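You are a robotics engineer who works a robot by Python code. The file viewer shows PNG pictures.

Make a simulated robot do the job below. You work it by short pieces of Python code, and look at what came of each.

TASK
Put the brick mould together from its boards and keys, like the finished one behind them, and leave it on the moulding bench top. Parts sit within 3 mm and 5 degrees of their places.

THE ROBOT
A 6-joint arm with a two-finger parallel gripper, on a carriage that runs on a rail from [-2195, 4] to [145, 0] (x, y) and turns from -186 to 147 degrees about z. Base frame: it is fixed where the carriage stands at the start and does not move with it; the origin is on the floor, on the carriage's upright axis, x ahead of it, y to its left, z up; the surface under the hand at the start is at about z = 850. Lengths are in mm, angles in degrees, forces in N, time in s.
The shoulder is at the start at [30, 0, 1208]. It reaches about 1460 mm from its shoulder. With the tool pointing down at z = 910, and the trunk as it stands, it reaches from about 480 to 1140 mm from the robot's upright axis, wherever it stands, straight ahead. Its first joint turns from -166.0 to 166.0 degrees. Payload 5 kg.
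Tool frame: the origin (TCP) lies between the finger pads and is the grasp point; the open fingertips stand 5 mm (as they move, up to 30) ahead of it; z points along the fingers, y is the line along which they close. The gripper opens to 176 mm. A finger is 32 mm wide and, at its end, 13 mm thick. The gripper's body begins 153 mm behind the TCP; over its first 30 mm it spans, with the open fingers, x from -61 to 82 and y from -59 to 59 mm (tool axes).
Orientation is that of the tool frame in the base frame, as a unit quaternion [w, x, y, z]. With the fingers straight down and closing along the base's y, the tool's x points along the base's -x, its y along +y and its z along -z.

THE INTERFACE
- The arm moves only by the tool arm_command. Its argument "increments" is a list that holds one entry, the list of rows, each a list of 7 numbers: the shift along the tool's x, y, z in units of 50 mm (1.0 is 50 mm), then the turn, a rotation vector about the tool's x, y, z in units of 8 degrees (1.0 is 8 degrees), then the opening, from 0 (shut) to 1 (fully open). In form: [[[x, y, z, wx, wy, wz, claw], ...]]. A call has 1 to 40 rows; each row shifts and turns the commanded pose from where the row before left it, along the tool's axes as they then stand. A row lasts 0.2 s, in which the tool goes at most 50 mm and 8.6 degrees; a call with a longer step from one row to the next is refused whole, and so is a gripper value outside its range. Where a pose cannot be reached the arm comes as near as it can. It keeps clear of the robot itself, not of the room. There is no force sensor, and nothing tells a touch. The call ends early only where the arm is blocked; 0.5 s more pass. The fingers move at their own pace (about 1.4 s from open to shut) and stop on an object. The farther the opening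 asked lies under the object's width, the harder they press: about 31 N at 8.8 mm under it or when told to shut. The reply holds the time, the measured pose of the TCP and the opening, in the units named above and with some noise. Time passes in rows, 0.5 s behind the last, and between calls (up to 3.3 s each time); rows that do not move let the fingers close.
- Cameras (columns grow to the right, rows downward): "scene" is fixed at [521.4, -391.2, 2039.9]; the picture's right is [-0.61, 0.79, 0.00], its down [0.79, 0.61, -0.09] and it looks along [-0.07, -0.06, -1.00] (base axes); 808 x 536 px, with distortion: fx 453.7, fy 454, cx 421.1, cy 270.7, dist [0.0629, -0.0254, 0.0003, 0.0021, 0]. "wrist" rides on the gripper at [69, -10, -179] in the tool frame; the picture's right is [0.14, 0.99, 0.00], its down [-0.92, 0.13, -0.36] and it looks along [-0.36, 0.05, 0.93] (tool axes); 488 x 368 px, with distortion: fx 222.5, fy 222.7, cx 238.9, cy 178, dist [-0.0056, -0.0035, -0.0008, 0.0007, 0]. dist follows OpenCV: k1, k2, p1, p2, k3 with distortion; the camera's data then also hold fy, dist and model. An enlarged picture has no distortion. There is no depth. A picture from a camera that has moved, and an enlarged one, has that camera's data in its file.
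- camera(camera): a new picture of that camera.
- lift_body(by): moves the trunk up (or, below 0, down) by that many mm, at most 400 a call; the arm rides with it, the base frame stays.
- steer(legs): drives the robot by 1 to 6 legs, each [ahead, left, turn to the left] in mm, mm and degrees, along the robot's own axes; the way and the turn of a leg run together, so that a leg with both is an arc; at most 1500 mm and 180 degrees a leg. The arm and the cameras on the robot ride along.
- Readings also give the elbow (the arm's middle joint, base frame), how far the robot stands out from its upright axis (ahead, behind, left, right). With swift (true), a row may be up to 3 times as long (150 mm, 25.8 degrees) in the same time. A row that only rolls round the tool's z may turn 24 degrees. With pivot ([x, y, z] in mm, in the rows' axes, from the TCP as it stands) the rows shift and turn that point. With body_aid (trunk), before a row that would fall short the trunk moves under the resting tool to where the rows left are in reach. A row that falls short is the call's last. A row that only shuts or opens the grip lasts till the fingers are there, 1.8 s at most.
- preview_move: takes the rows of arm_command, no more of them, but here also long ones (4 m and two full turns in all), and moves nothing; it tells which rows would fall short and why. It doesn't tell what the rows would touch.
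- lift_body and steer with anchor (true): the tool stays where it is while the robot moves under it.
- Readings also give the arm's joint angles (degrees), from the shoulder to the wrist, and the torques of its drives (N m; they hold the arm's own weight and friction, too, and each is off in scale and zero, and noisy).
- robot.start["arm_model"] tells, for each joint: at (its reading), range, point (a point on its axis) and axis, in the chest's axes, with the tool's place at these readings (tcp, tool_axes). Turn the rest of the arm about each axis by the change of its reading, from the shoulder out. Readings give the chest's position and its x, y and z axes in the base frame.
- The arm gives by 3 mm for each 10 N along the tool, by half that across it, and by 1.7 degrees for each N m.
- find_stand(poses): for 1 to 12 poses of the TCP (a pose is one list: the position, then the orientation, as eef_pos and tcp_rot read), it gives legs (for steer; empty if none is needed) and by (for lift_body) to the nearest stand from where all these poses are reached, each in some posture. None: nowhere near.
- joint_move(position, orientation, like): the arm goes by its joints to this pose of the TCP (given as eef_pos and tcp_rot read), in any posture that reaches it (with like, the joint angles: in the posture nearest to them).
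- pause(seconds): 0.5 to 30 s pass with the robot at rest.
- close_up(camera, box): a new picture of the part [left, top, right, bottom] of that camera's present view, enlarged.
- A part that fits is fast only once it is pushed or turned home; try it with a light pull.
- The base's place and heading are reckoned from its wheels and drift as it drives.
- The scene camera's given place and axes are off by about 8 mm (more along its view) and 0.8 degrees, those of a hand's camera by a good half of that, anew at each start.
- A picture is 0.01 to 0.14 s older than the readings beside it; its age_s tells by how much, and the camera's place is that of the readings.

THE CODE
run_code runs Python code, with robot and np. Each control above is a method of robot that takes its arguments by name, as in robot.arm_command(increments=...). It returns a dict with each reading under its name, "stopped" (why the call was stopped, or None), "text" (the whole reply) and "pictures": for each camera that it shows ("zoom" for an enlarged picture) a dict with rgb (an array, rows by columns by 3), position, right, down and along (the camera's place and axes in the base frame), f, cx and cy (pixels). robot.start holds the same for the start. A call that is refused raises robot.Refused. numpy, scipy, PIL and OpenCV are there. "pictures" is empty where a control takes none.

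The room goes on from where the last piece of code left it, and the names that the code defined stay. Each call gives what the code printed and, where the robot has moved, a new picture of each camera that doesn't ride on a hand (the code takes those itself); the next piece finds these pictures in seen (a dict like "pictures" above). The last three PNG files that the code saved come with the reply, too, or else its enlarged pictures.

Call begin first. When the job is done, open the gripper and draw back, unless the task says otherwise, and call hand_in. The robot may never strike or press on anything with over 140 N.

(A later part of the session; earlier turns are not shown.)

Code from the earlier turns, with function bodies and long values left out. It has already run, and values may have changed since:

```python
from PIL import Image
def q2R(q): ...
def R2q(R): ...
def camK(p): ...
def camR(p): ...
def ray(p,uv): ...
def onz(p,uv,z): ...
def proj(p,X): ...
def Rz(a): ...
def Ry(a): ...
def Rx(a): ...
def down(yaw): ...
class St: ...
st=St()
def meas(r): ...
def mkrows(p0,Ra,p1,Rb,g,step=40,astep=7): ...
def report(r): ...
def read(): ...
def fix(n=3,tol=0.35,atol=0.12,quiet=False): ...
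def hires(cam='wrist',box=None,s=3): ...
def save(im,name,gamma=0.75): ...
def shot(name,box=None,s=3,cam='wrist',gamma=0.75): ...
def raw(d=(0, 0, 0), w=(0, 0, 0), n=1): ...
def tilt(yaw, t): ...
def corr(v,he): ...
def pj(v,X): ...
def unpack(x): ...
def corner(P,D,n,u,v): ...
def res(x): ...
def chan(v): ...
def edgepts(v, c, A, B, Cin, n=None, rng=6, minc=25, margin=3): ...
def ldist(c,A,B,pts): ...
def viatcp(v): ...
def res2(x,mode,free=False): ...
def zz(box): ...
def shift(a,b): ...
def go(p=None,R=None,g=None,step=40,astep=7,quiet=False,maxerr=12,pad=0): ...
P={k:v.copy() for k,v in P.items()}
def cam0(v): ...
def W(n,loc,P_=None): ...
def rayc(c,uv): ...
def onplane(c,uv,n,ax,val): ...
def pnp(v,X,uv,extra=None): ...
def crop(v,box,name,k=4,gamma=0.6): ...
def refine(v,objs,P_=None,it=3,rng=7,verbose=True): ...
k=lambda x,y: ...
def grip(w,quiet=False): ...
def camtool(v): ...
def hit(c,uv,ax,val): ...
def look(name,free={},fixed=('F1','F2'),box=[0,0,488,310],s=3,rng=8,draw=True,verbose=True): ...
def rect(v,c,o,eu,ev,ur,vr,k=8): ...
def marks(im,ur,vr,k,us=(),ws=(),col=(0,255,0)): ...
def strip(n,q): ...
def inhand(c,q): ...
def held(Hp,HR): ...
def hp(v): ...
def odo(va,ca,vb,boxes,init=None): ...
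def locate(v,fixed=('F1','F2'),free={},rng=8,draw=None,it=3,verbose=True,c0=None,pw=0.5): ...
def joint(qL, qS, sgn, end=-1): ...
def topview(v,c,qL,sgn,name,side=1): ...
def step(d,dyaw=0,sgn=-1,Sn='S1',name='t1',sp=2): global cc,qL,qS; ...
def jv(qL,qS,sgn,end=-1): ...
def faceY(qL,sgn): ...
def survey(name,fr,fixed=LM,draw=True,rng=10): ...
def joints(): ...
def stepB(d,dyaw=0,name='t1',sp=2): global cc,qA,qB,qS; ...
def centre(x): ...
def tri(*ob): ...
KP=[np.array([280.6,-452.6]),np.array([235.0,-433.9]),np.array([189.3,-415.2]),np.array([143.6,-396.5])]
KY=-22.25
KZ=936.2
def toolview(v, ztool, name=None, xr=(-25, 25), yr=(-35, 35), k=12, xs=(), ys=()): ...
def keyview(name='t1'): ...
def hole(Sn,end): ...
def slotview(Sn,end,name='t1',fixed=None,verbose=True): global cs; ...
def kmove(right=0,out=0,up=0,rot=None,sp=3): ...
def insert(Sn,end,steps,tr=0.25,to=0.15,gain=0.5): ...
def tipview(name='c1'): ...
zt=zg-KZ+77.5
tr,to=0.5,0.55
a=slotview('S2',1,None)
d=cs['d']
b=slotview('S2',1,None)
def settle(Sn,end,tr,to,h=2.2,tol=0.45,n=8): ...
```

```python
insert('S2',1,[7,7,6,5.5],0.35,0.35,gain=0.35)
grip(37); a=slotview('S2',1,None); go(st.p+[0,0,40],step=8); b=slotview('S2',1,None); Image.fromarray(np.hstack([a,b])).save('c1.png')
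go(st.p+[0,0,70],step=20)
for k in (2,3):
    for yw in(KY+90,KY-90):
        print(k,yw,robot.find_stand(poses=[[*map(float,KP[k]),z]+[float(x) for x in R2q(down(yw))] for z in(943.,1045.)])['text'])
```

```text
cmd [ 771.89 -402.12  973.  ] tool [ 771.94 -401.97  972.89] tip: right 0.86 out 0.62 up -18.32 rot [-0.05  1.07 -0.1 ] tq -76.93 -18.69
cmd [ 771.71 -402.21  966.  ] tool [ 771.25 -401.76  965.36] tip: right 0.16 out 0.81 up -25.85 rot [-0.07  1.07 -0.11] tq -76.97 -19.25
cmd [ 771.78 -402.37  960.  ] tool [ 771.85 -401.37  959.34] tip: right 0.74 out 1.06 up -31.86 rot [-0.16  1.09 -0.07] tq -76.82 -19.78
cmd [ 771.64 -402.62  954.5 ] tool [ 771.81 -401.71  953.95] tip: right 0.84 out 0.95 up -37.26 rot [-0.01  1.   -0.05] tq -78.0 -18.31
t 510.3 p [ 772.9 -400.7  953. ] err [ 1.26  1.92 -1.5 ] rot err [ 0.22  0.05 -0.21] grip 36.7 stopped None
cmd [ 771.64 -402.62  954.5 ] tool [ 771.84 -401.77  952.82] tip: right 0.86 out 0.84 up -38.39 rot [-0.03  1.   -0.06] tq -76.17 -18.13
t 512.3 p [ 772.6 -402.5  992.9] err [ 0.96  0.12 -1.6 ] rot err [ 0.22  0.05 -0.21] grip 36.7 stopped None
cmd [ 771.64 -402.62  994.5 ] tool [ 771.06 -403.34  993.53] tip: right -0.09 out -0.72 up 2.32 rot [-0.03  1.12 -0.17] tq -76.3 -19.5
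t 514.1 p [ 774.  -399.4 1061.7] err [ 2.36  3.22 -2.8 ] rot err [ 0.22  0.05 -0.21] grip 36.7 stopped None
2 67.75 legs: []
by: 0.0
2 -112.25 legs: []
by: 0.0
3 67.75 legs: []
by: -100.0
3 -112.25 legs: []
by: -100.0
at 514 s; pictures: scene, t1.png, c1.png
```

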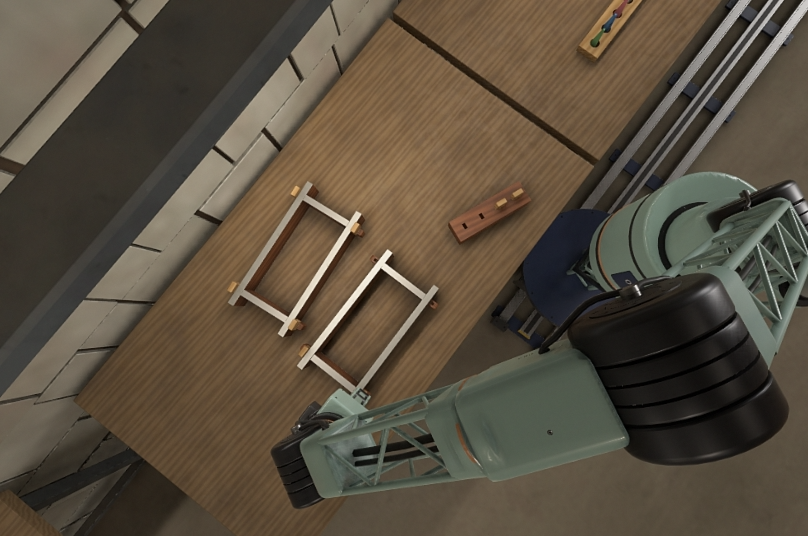

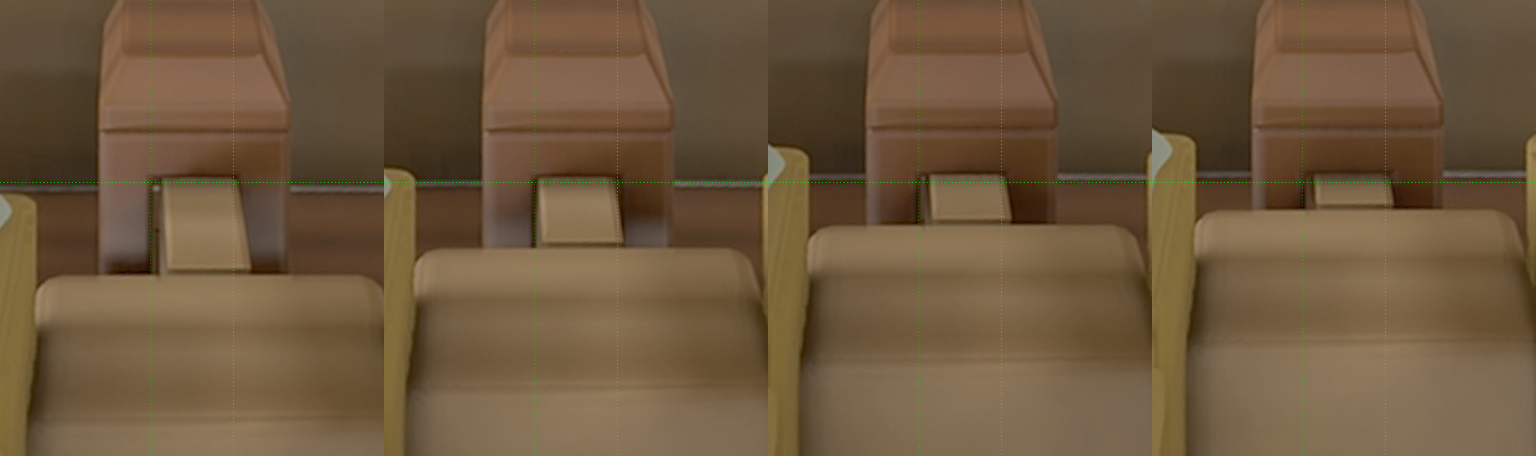

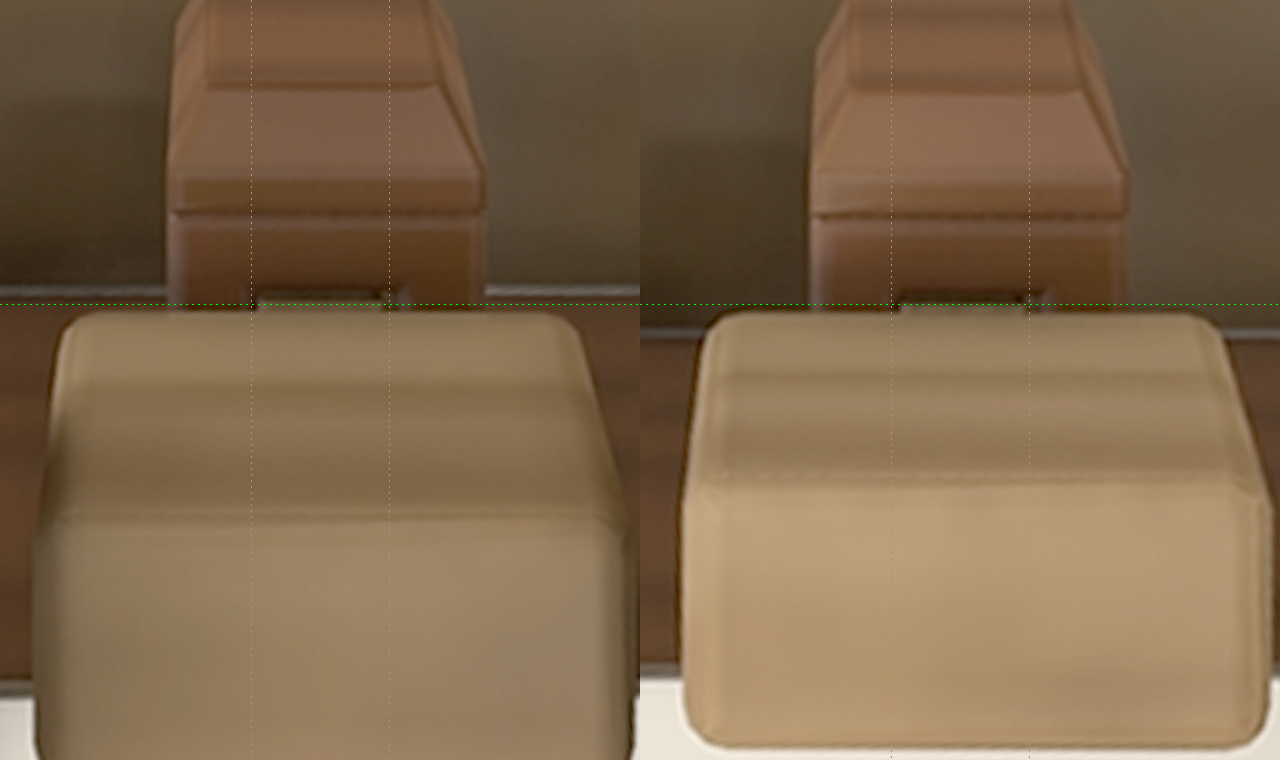

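```python
go([790,-500,1090],down(-90),step=25); read(); pa,Ra=meas(st.last)
r=robot.steer(legs=[[-160,0,0]]); print(r['text']); pb,Rb=read()
st.p=st.p+(pb-pa); st.R=(Rb@Ra.T)@st.R
go(st.p+[0,0,-5]); grip(176)
c=survey('f1',['LA','S1','S2','LB'],rng=14); print(centre(490),centre(770)); report(st.last)
```

```text
t 515.6 p [ 791.5 -499.7 1088.2] err [ 1.5  0.3 -1.8] rot err [ 0.32  0.16 -0.  ] grip 36.7 stopped None
time: 517.7
eef_pos: [631.0, -503.7, 1088.8]
tcp_rot: [-0.001, 0.71, 0.705, 0.0]
gripper_width: 36.7
joint angles: [33.3, 44.8, 0.0, 77.6, 0.1, 57.6, 56.7]
joint torques: [-3.14, -78.04, 0.12, -21.55, -0.5, 0.63, 0.13]
elbow: [282.7, -269.6, 1639.4]
trunk travel left (down, up): [-175.0, 175.0]
robot x, y, heading: [-155.2, 2.6, -0.6]
stands out: [861.0, 2267.0, 325.0, 568.0]
chest position: [-156.9, 0.3, 1207.5]
chest axes: [[1.0, -0.0046, 0.0001], [0.0046, 1.0, 0.0], [-0.0001, 0.0, 1.0]]
t 518.9 p [ 630.8 -504.2 1084.2] err [ 0.6 -1.3 -1.7] rot err [ 0.    0.16 -0.08] grip 36.7 stopped None
t 520.9 p [ 631.  -504.3 1084. ] err [ 0.8 -1.4 -1.9] rot err [ 0.    0.16 -0.08] grip 175.7 stopped None
cam [-0.37 -1.47 -0.07 -0.1   0.05 -0.09] cost 1.1 tool [ 630.64 -503.25 1083.64] rot [-0.09  0.14  0.02]
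   F1  [67, 6, 62, 6] bias 0.13
   F2  [50, 6, 50, 6] bias 0.37
   SFa  [20, 20] bias 0.12
   SFb  [20, 19] bias 0.18
   LA [ 623.6  -562.38   -0.03] [73, 6, 66] bias -0.16
   S1 [ 490.17 -489.52   89.94] [33, 33] bias -0.04
   S2 [ 770.47 -489.97   89.94] [32, 32] bias 0.18
   LB [ 630.65 -416.59    0.08] [73, 6, 80, 6] bias -0.04
(np.float64(-489.54076953527294), np.float64(145.52543321705434)) (np.float64(-489.4321015594477), np.float64(146.0636734083741))
t 521.4 p [ 631.  -504.3 1084. ] err [ 0.8 -1.4 -1.9] rot err [ 0.    0.16 -0.08] grip 175.7 stopped None
at 521 s; pictures: scene, f1.png
```

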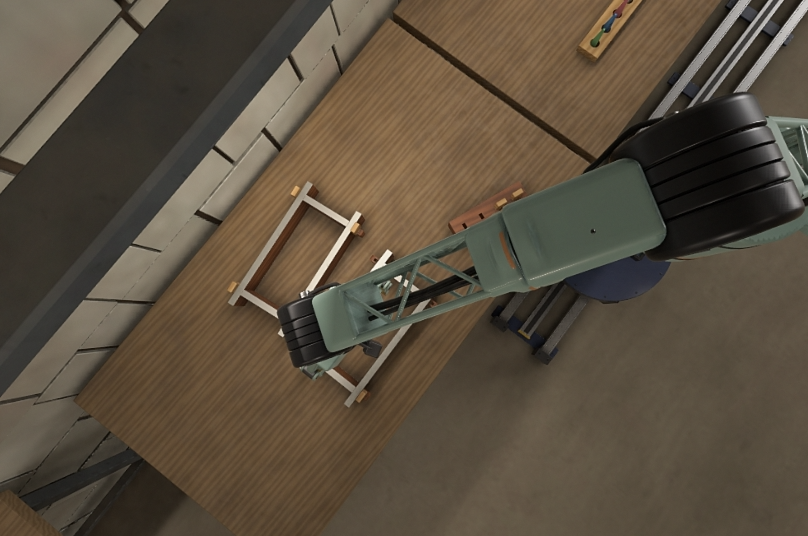

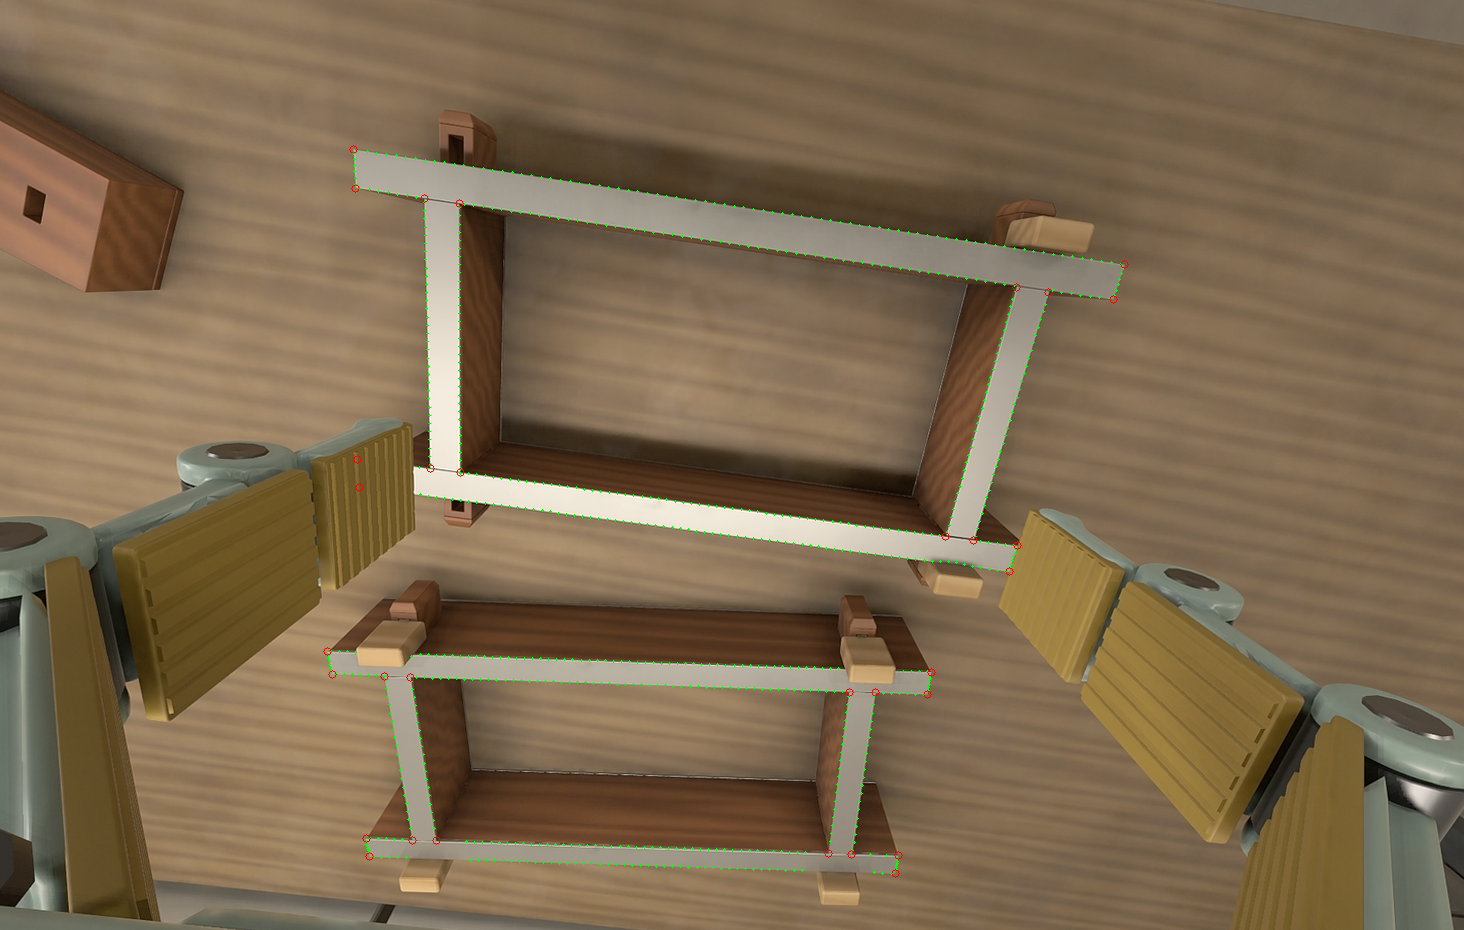

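```python
P['LA'][0]=630.2; st.p=st.p+[0.5,-0.7,-1]
grip(37); go([400,-450,1060],down(-10)); go([*KP[2],1040],down(KY+90)); go([*KP[2],972],step=10)
print(st.last['joint angles']); _=keyview()
```

```text
t 523.5 p [ 631.  -504.3 1084. ] err [ 0.3 -0.7 -0.9] rot err [ 0.    0.16 -0.08] grip 37.4 stopped None
t 527.0 p [ 400.3 -448.  1056.7] err [ 0.3  2.  -3.3] rot err [-0.11  0.01  0.13] grip 37.4 stopped None
t 529.9 p [ 190.9 -415.8 1041.1] err [ 1.6 -0.6  1.1] rot err [ 0.   -0.41  0.23] grip 37.4 stopped None
t 531.7 p [ 189.5 -413.4  971.4] err [ 0.2  1.8 -0.6] rot err [ 0.06 -0.1   0.08] grip 37.4 stopped None
[52.2, 29.9, 0.0, 135.8, 0.0, 14.3, -120.3]
t 532.2 p [ 189.5 -413.5  971. ] err [ 0.2  1.7 -1. ] rot err [-0.06  0.1   0.08] grip 37.4 stopped None
at 532 s; pictures: scene, t1.png
```

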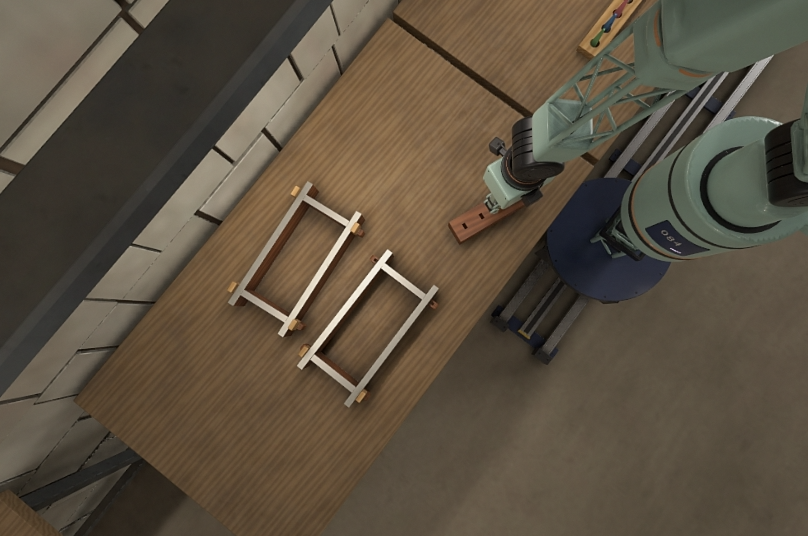

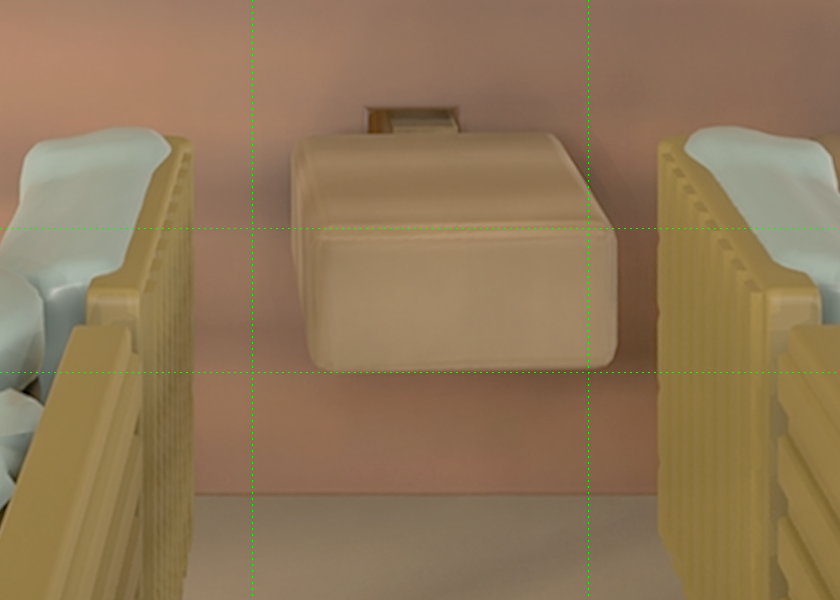

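```python
go(st.p+st.R@[0,1.3,0]+[0,0,-14],step=6); go([st.p[0],st.p[1],945.5],step=4); read()
a=keyview(None); grip(12); b=keyview(None); zg=meas(st.last)[0][2]; Image.fromarray(np.hstack([a,b])).save('c2.png')
assert 24<st.last['gripper_width']<28
go(st.p+[0,0,10],step=2.5); go(st.p+[0,0,45],step=6); go(st.p+[0,0,45],step=15); read(); tipview()
H=hole('S1',-1); zt=zg-KZ+77.5; ktip=np.array([0,0,zt])
go([H[0],H[1]-3,1045],down(89.95),step=25); go([H[0],H[1]-3,929+zt],step=8)
_=slotview('S1',-1)
```

```text
t 533.0 p [ 190.  -414.4  957.7] err [ 1.9   0.31 -0.3 ] rot err [ 0.06 -0.1   0.08] grip 37.4 stopped None
t 534.3 p [ 191.2 -413.8  944.2] err [ 3.1   0.91 -1.3 ] rot err [0.03 0.16 0.23] grip 36.8 stopped None
t 535.3 p [ 191.2 -414.   944.5] err [ 3.1   0.71 -1.  ] rot err [0.   0.   0.08] grip 37.2 stopped None
t 536.6 p [ 191.2 -414.   944.5] err [ 3.1   0.71 -1.  ] rot err [-0.1  -0.06  0.08] grip 25.8 stopped None
t 537.2 p [ 191.2 -414.   944.5] err [ 3.1   0.71 -1.  ] rot err [-0.1  -0.06  0.08] grip 25.8 stopped None
t 538.3 p [ 189.2 -415.7  956.3] err [ 1.1  -0.99  0.8 ] rot err [-0.1  -0.06  0.08] grip 25.8 stopped None
t 540.3 p [ 188.3 -416.  1001.2] err [ 0.2  -1.29  0.7 ] rot err [0.   0.   0.23] grip 25.8 stopped None
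t 541.4 p [ 190.6 -412.7 1045. ] err [ 2.5   2.01 -0.5 ] rot err [0.   0.   0.23] grip 25.8 stopped None
t 545.4 p [ 489.6 -578.8 1046. ] err [-0.47  1.22  1.  ] rot err [-0.16  0.    0.29] grip 25.8 stopped None
t 546.7 p [ 492.3 -579.8 1014.5] err [ 2.23  0.22 -0.3 ] rot err [ 0.08 -0.08  0.21] grip 25.8 stopped None
cmd [ 490.07 -580.02 1014.8 ] tool [ 492.3  -580.12 1013.9 ] tip: right -2.21 out 3.13 up 23.20 rot [-0.02  0.01  0.22] tq -75.87 -20.29
at 547 s; pictures: scene, c2.png, c1.png, t1.png
```

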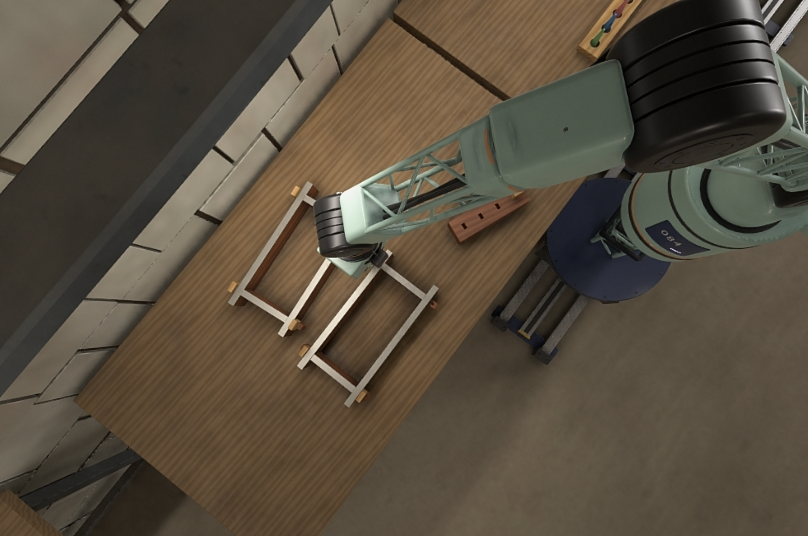

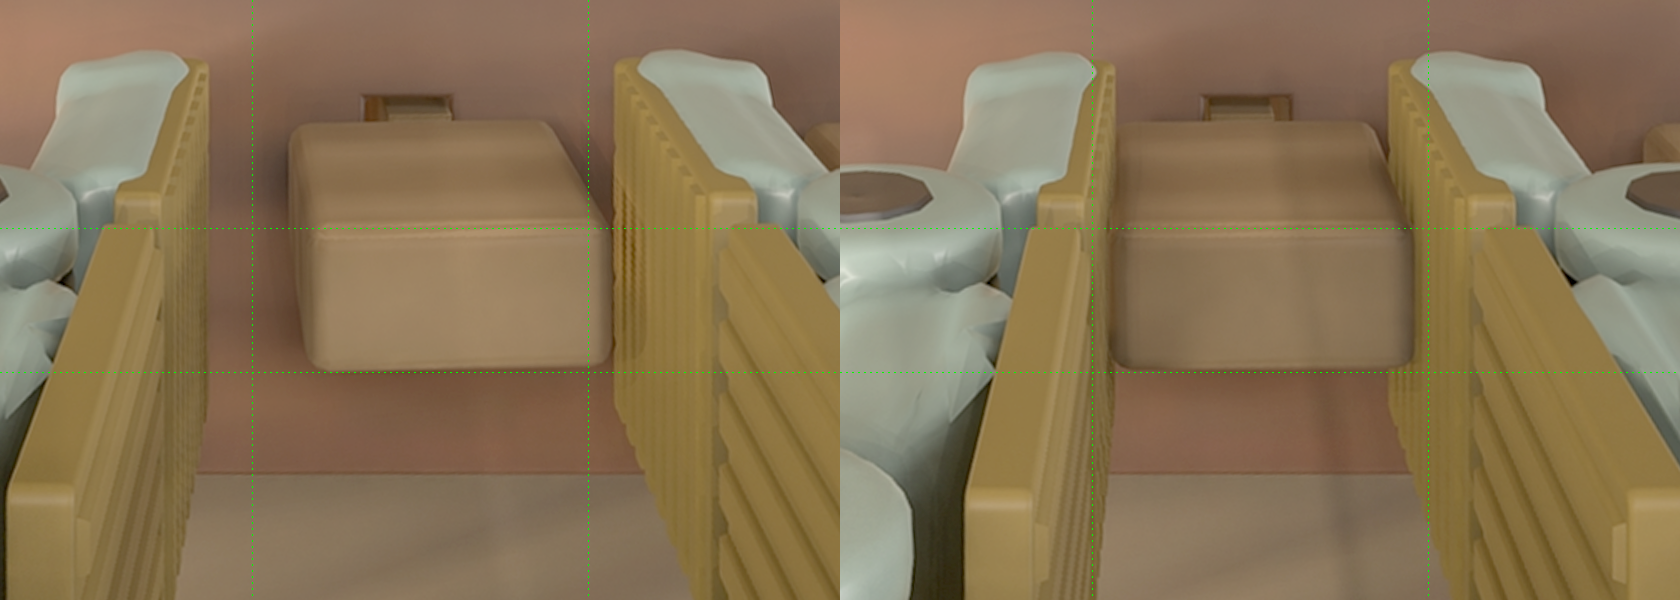

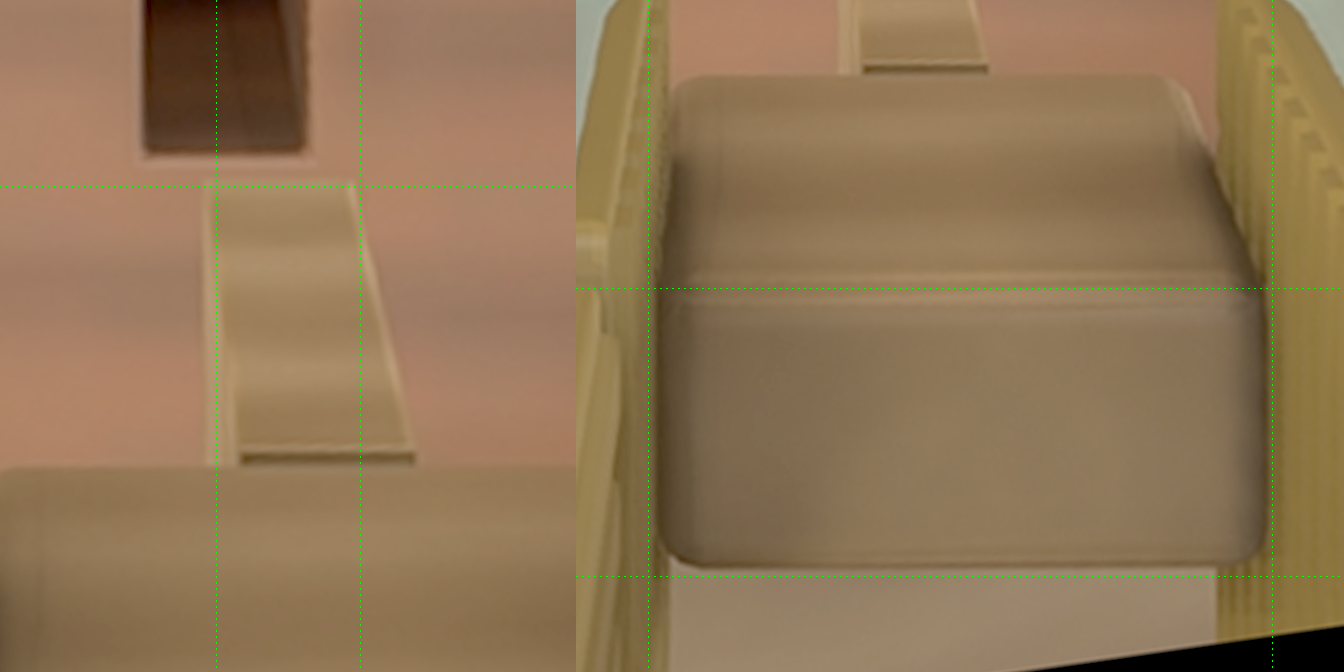

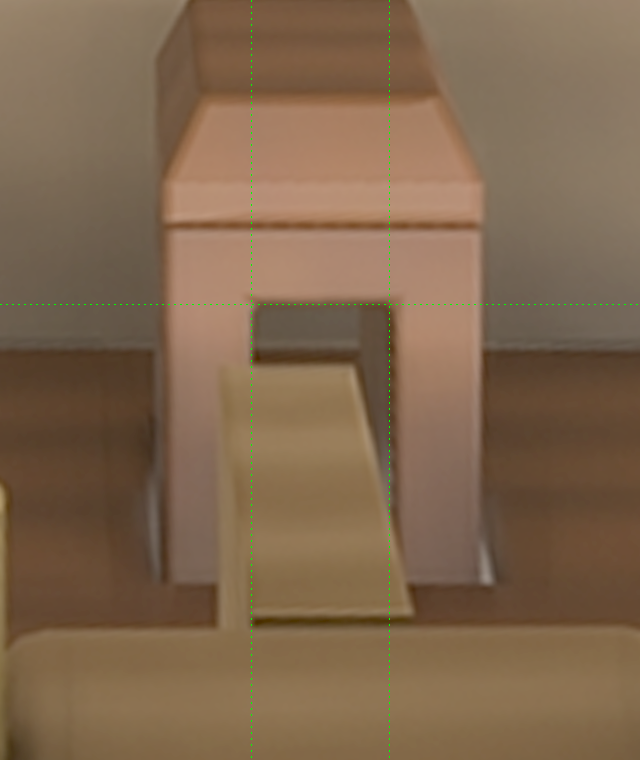

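```python
ktip=np.array([0.25,-0.25,zt]); tr,to=0.25,0.1
kmove(1.8,-1.5,-10,rot=[0,0,-0.2]); a=slotview('S1',-1,None)
d=cs['d']; kmove(0.6*(tr-d[0]),0.6*(to-d[1]),-(d[2]-6)); b=slotview('S1',-1)
print(settle('S1',-1,tr,to))
```

```text
cmd [ 488.28 -578.51 1004.8 ] tool [ 488.62 -577.52 1004.09] tip: right 1.26 out 0.89 up 13.39 rot [-0.09  0.04 -0.27] tq -76.57 -19.32
cmd [ 488.88 -578.04  997.41] tool [ 489.12 -578.2   995.25] tip: right 0.70 out 1.52 up 4.55 rot [-0.06 -0.   -0.27] tq -75.72 -19.27
cmd [ 489.13 -577.26  996.21] tool [ 490.3  -577.42  994.38] tip: right -0.44 out 0.78 up 3.68 rot [-0.08  0.02 -0.26] tq -76.43 -18.8
cmd [ 488.75 -576.88  995.01] tool [ 489.5  -578.04  994.29] tip: right 0.35 out 1.36 up 3.59 rot [-0.05  0.02 -0.25] tq -74.75 -20.85
cmd [ 488.81 -576.19  993.81] tool [ 489.66 -576.59  992.18] tip: right 0.16 out -0.09 up 1.48 rot [-0.06 -0.   -0.27] tq -75.04 -19.61
True
at 553 s; pictures: scene, t1.png
```

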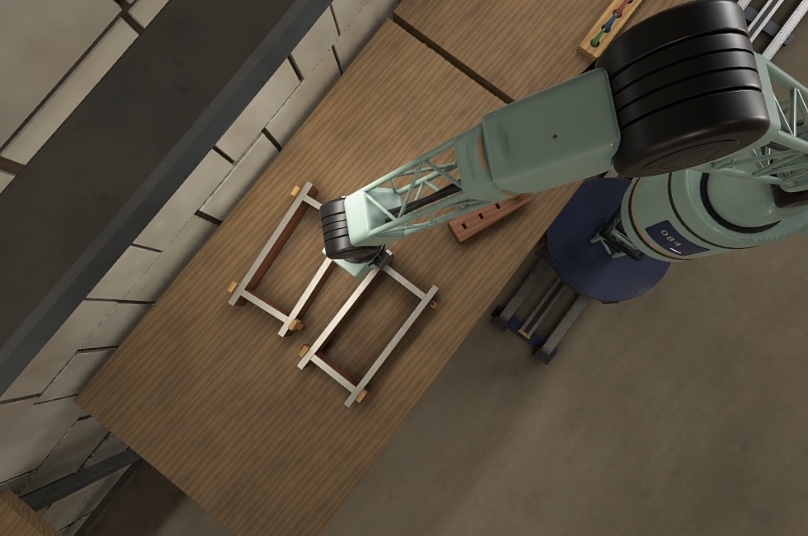

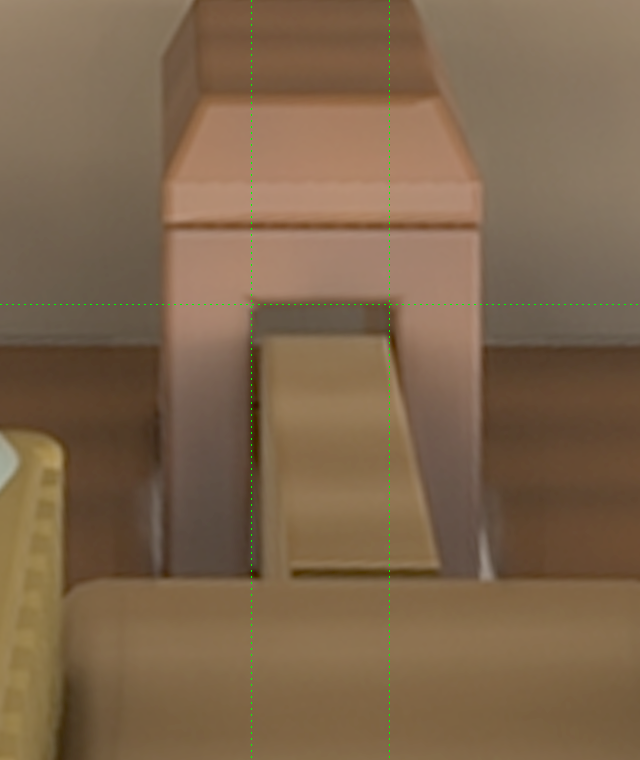

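```python
insert('S1',-1,[3,3,4,5],tr,to,gain=0.35)
```

```text
cmd [ 488.78 -576.25  990.81] tool [ 489.65 -576.57  989.78] tip: right 0.19 out -0.12 up -0.92 rot [-0.05  0.01 -0.26] tq -75.62 -20.63
cmd [ 488.75 -576.33  987.81] tool [ 490.18 -576.59  986.08] tip: right -0.26 out -0.26 up -4.62 rot [ 0.06  0.06 -0.32] tq -76.14 -20.01
cmd [ 488.58 -576.46  983.81] tool [ 490.19 -576.78  981.85] tip: right -0.35 out -0.02 up -8.85 rot [ 0.02  0.01 -0.31] tq -76.14 -19.07
cmd [ 488.37 -576.5   978.81] tool [ 489.52 -577.55  977.25] tip: right 0.26 out 0.80 up -13.45 rot [-0.01 -0.03 -0.25] tq -76.27 -19.9
at 558 s; pictures: scene, t1.png
```

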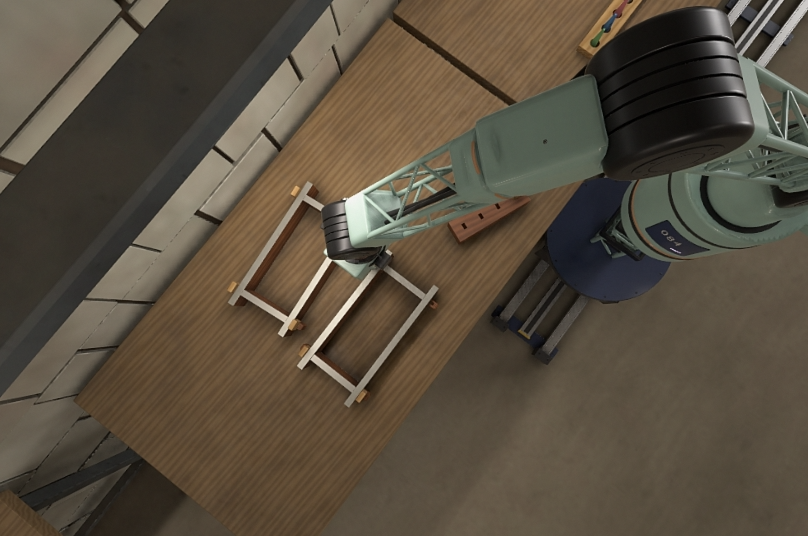

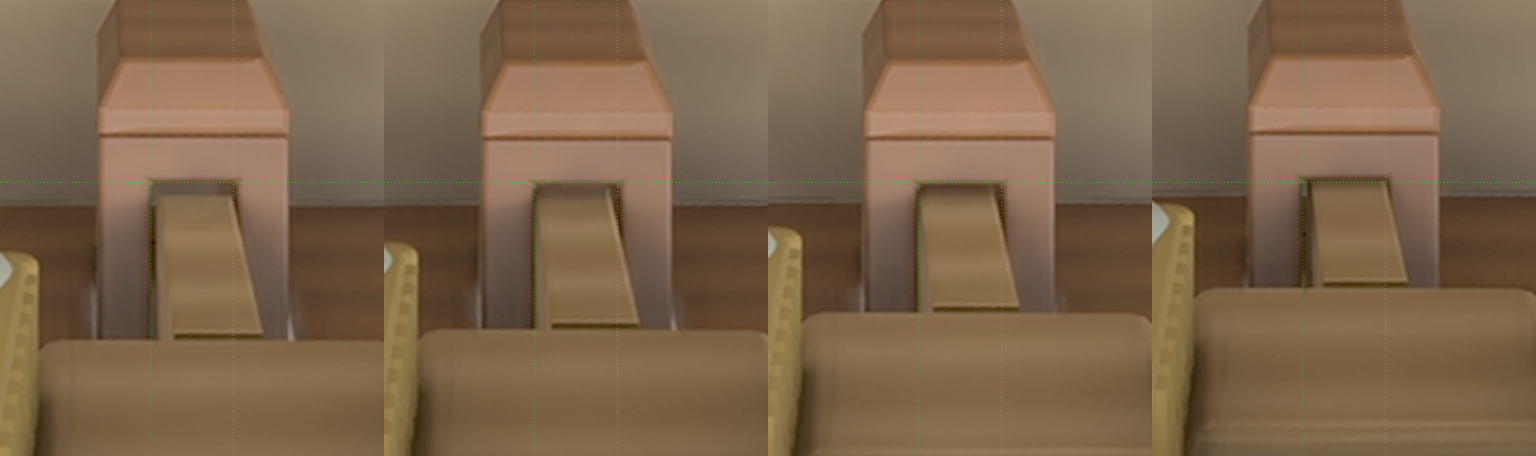

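```python
insert('S1',-1,[7,6,6,5],0.15,0.1,gain=0.35)
grip(37); a=slotview('S1',-1,None); go(st.p+[0,0,40],step=8); b=slotview('S1',-1,None); Image.fromarray(np.hstack([a,b])).save('c1.png')
go(st.p+[0,0,55],step=20); go([350,-470,1050],down(0)); go([220,-420,1050],down(-90)); go([*KP[3],1030],down(KY-90),step=20); go([*KP[3],972],step=10)
print(st.last['joint angles']); _=keyview('c2')
```

```text
cmd [ 488.41 -576.25  971.81] tool [ 489.09 -576.33  969.91] tip: right 0.73 out -0.32 up -20.79 rot [-0.08 -0.01 -0.21] tq -76.04 -18.34
cmd [ 488.61 -576.4   965.81] tool [ 489.27 -576.46  963.62] tip: right 0.66 out -0.28 up -27.08 rot [-0.01  0.07 -0.2 ] tq -77.7 -18.11
cmd [ 488.79 -576.53  959.81] tool [ 489.22 -576.43  959.43] tip: right 0.69 out -0.38 up -31.27 rot [ 0.03  0.06 -0.2 ] tq -75.45 -18.85
cmd [ 488.97 -576.7   954.81] tool [ 489.42 -576.4   954.69] tip: right 0.46 out -0.34 up -36.01 rot [-0.01  0.03 -0.19] tq -74.92 -18.34
t 565.0 p [ 488.3 -575.3  954.5] err [-0.67  1.4  -0.31] rot err [ 0.    0.   -0.07] grip 36.7 stopped None
cmd [ 488.97 -576.7   954.81] tool [ 489.32 -576.3   954.31] tip: right 0.58 out -0.45 up -36.39 rot [-0.01  0.05 -0.18] tq -76.23 -19.32
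t 566.8 p [ 489.8 -574.1  992.6] err [ 0.83  2.6  -2.21] rot err [-0.   -0.16 -0.07] grip 36.7 stopped None
cmd [ 488.97 -576.7   994.81] tool [ 490.24 -575.76  992.43] tip: right -0.36 out -0.90 up 1.73 rot [-0.07  0.03 -0.2 ] tq -75.64 -19.16
t 568.3 p [ 491.9 -577.1 1047.9] err [ 2.93 -0.4  -1.91] rot err [-0.   -0.16 -0.07] grip 36.7 stopped None
t 571.3 p [ 350.7 -468.9 1047. ] err [ 0.7  1.1 -3. ] rot err [ 0.11 -0.11  0.  ] grip 36.7 stopped None
t 574.5 p [ 220.4 -419.5 1049.8] err [ 0.4  0.5 -0.2] rot err [-0.    0.16 -0.  ] grip 36.7 stopped None
t 576.0 p [ 141.8 -395.7 1029.2] err [-1.8  0.8 -0.8] rot err [ 0.03 -0.25  0.08] grip 36.7 stopped None
t 577.6 p [ 142.9 -396.5  970.2] err [-0.7  0.  -1.8] rot err [ 0.13 -0.19  0.23] grip 36.7 stopped None
[55.5, 28.5, 0.0, 140.8, 0.9, 10.7, 55.5]
t 578.1 p [ 143.  -396.5  970.2] err [-0.6  0.  -1.8] rot err [ 0.03 -0.25  0.23] grip 36.7 stopped None
at 578 s; pictures: scene, t1.png, c1.png, c2.png
```

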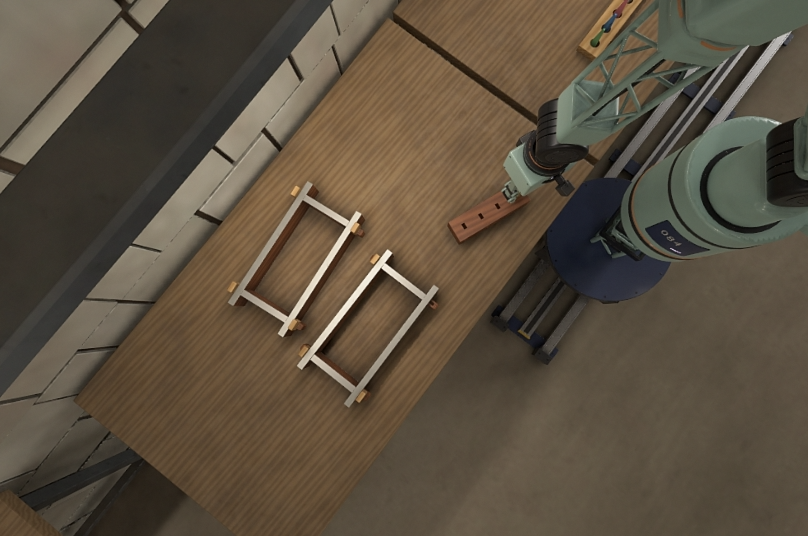

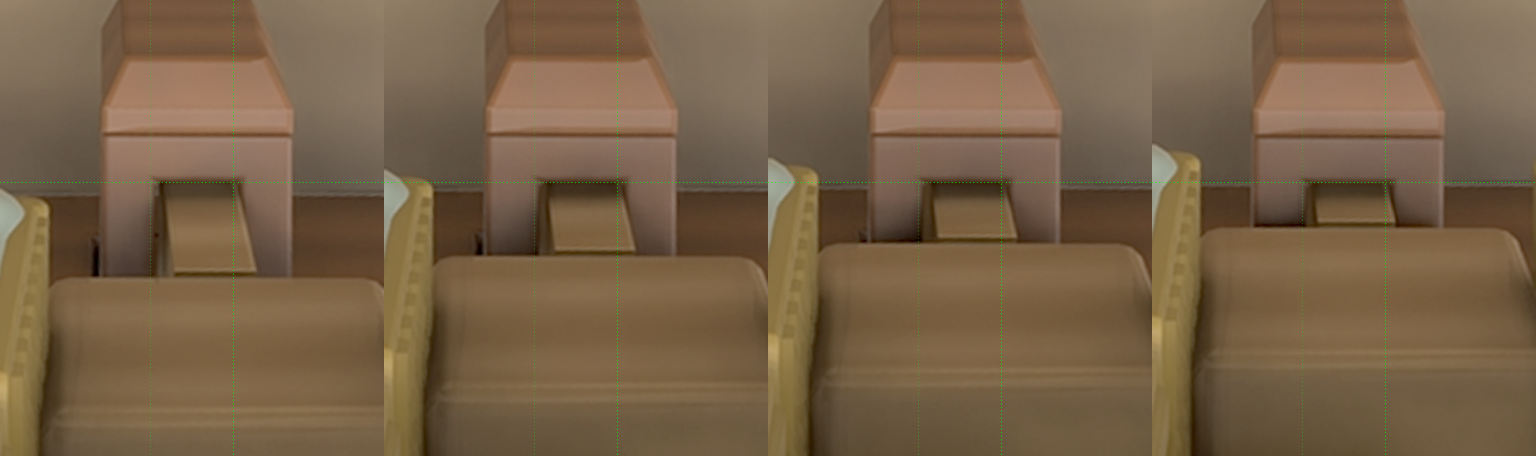

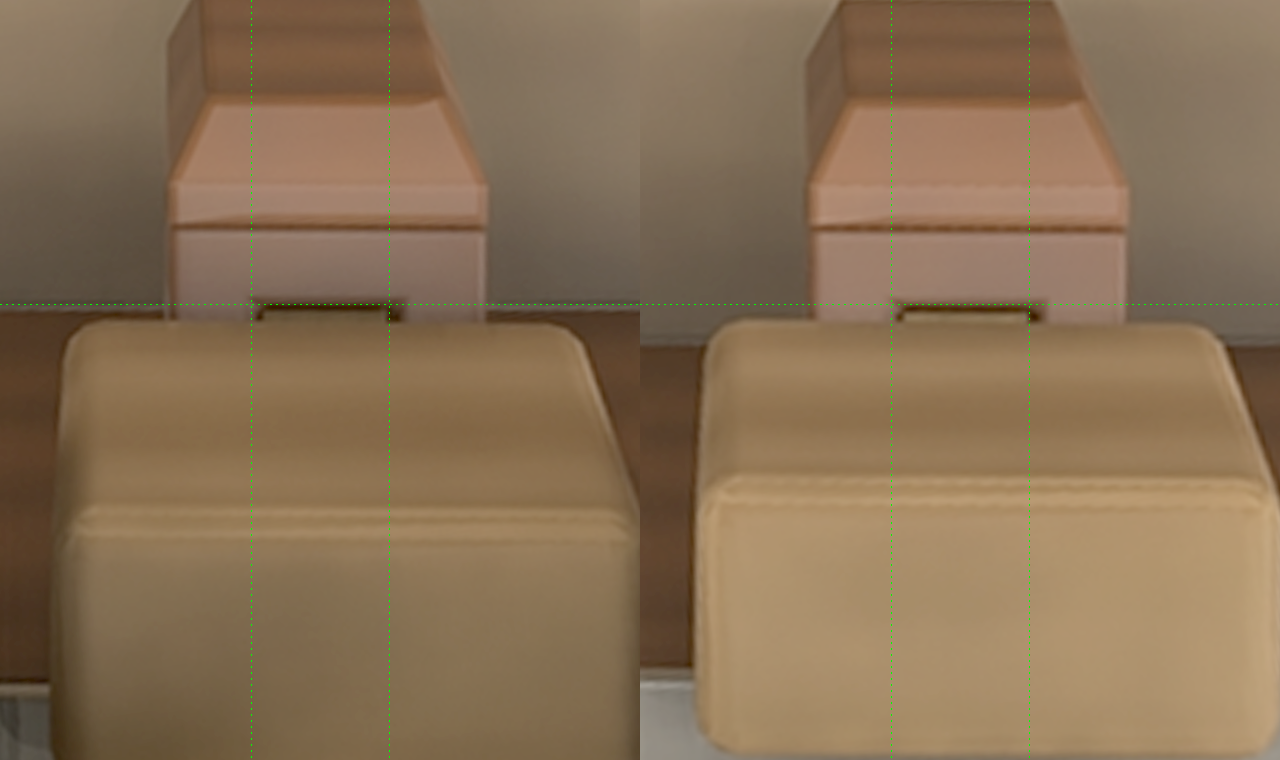

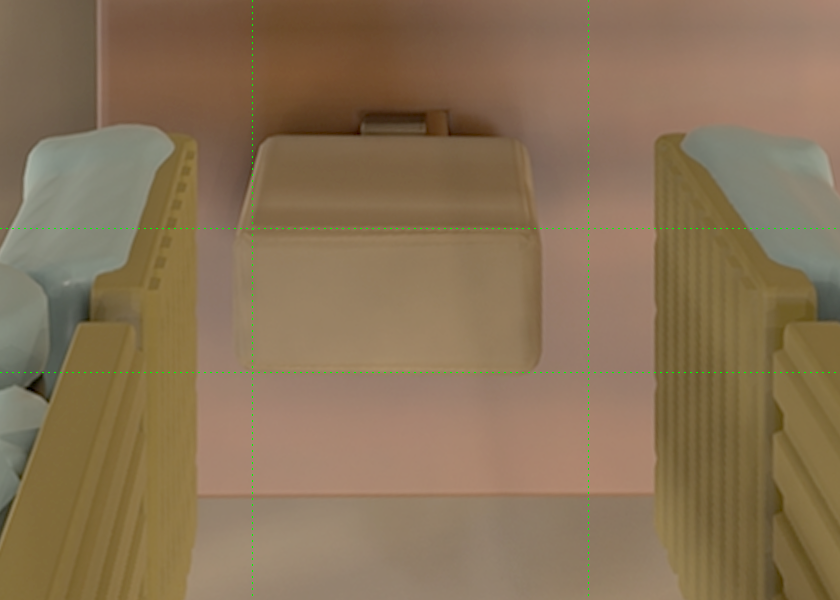

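```python
grip(42); go(st.p+st.R@[0,-0.5,0]+[0,0,-14],step=6); go([st.p[0],st.p[1],946],step=4); read()
a=keyview(None); grip(12); b=keyview(None); zg=meas(st.last)[0][2]; Image.fromarray(np.hstack([a,b])).save('c2.png')
assert 24<st.last['gripper_width']<28
go(st.p+[0,0,10],step=2.5); go(st.p+[0,0,45],step=6); go(st.p+[0,0,45],step=15); read(); tipview()
H=hole('S1',1); zt=zg-KZ+77.5; ktip=np.array([0,0,zt])
go([H[0],H[1]+3,1046],down(-90.15),step=25); go([H[0],H[1]+3,929+zt],step=8)
_=slotview('S1',1)
```

```text
t 579.1 p [ 143.  -396.5  970.2] err [-0.6  0.  -1.8] rot err [ 0.03 -0.25  0.23] grip 41.8 stopped None
t 580.2 p [ 143.4 -396.9  956. ] err [ 0.26 -0.59 -2.  ] rot err [ 0.03 -0.25  0.23] grip 41.8 stopped None
t 581.3 p [ 145.2 -397.2  943. ] err [ 2.06 -0.89 -3.  ] rot err [ 0.03 -0.25  0.23] grip 41.8 stopped None
t 582.3 p [ 145.  -397.2  943.1] err [ 1.86 -0.89 -2.9 ] rot err [ 0.03 -0.25  0.23] grip 41.8 stopped None
t 583.5 p [ 145.  -397.2  943.1] err [ 1.86 -0.89 -2.9 ] rot err [ 0.03 -0.25  0.23] grip 26.0 stopped None
t 584.0 p [ 145.  -397.2  943.1] err [ 1.86 -0.89 -2.9 ] rot err [ 0.03 -0.25  0.23] grip 26.0 stopped None
t 585.3 p [ 143.8 -397.4  955.2] err [ 0.66 -1.09 -0.8 ] rot err [ 0.03 -0.25  0.23] grip 26.0 stopped None
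t 587.3 p [ 143.7 -395.8  998.1] err [ 0.56  0.51 -2.9 ] rot err [0.35 0.1  0.08] grip 26.0 stopped None
t 588.3 p [ 143.4 -397.  1044.7] err [ 0.26 -0.69 -1.3 ] rot err [ 0.32 -0.06  0.08] grip 26.0 stopped None
t 592.1 p [ 491.7 -396.1 1043.8] err [ 1.43  2.92 -2.2 ] rot err [-0.16  0.16  0.15] grip 26.0 stopped None
t 593.5 p [ 491.9 -398.4 1012.4] err [ 1.63  0.62 -1.  ] rot err [-0.16  0.16  0.15] grip 26.0 stopped None
cmd [ 490.27 -399.02 1013.4 ] tool [ 492.44 -399.28 1011.88] tip: right 1.93 out 2.56 up 22.58 rot [-0.12  0.16  0.11] tq -67.29 -18.59
at 594 s; pictures: scene, c2.png, c1.png, t1.png
```

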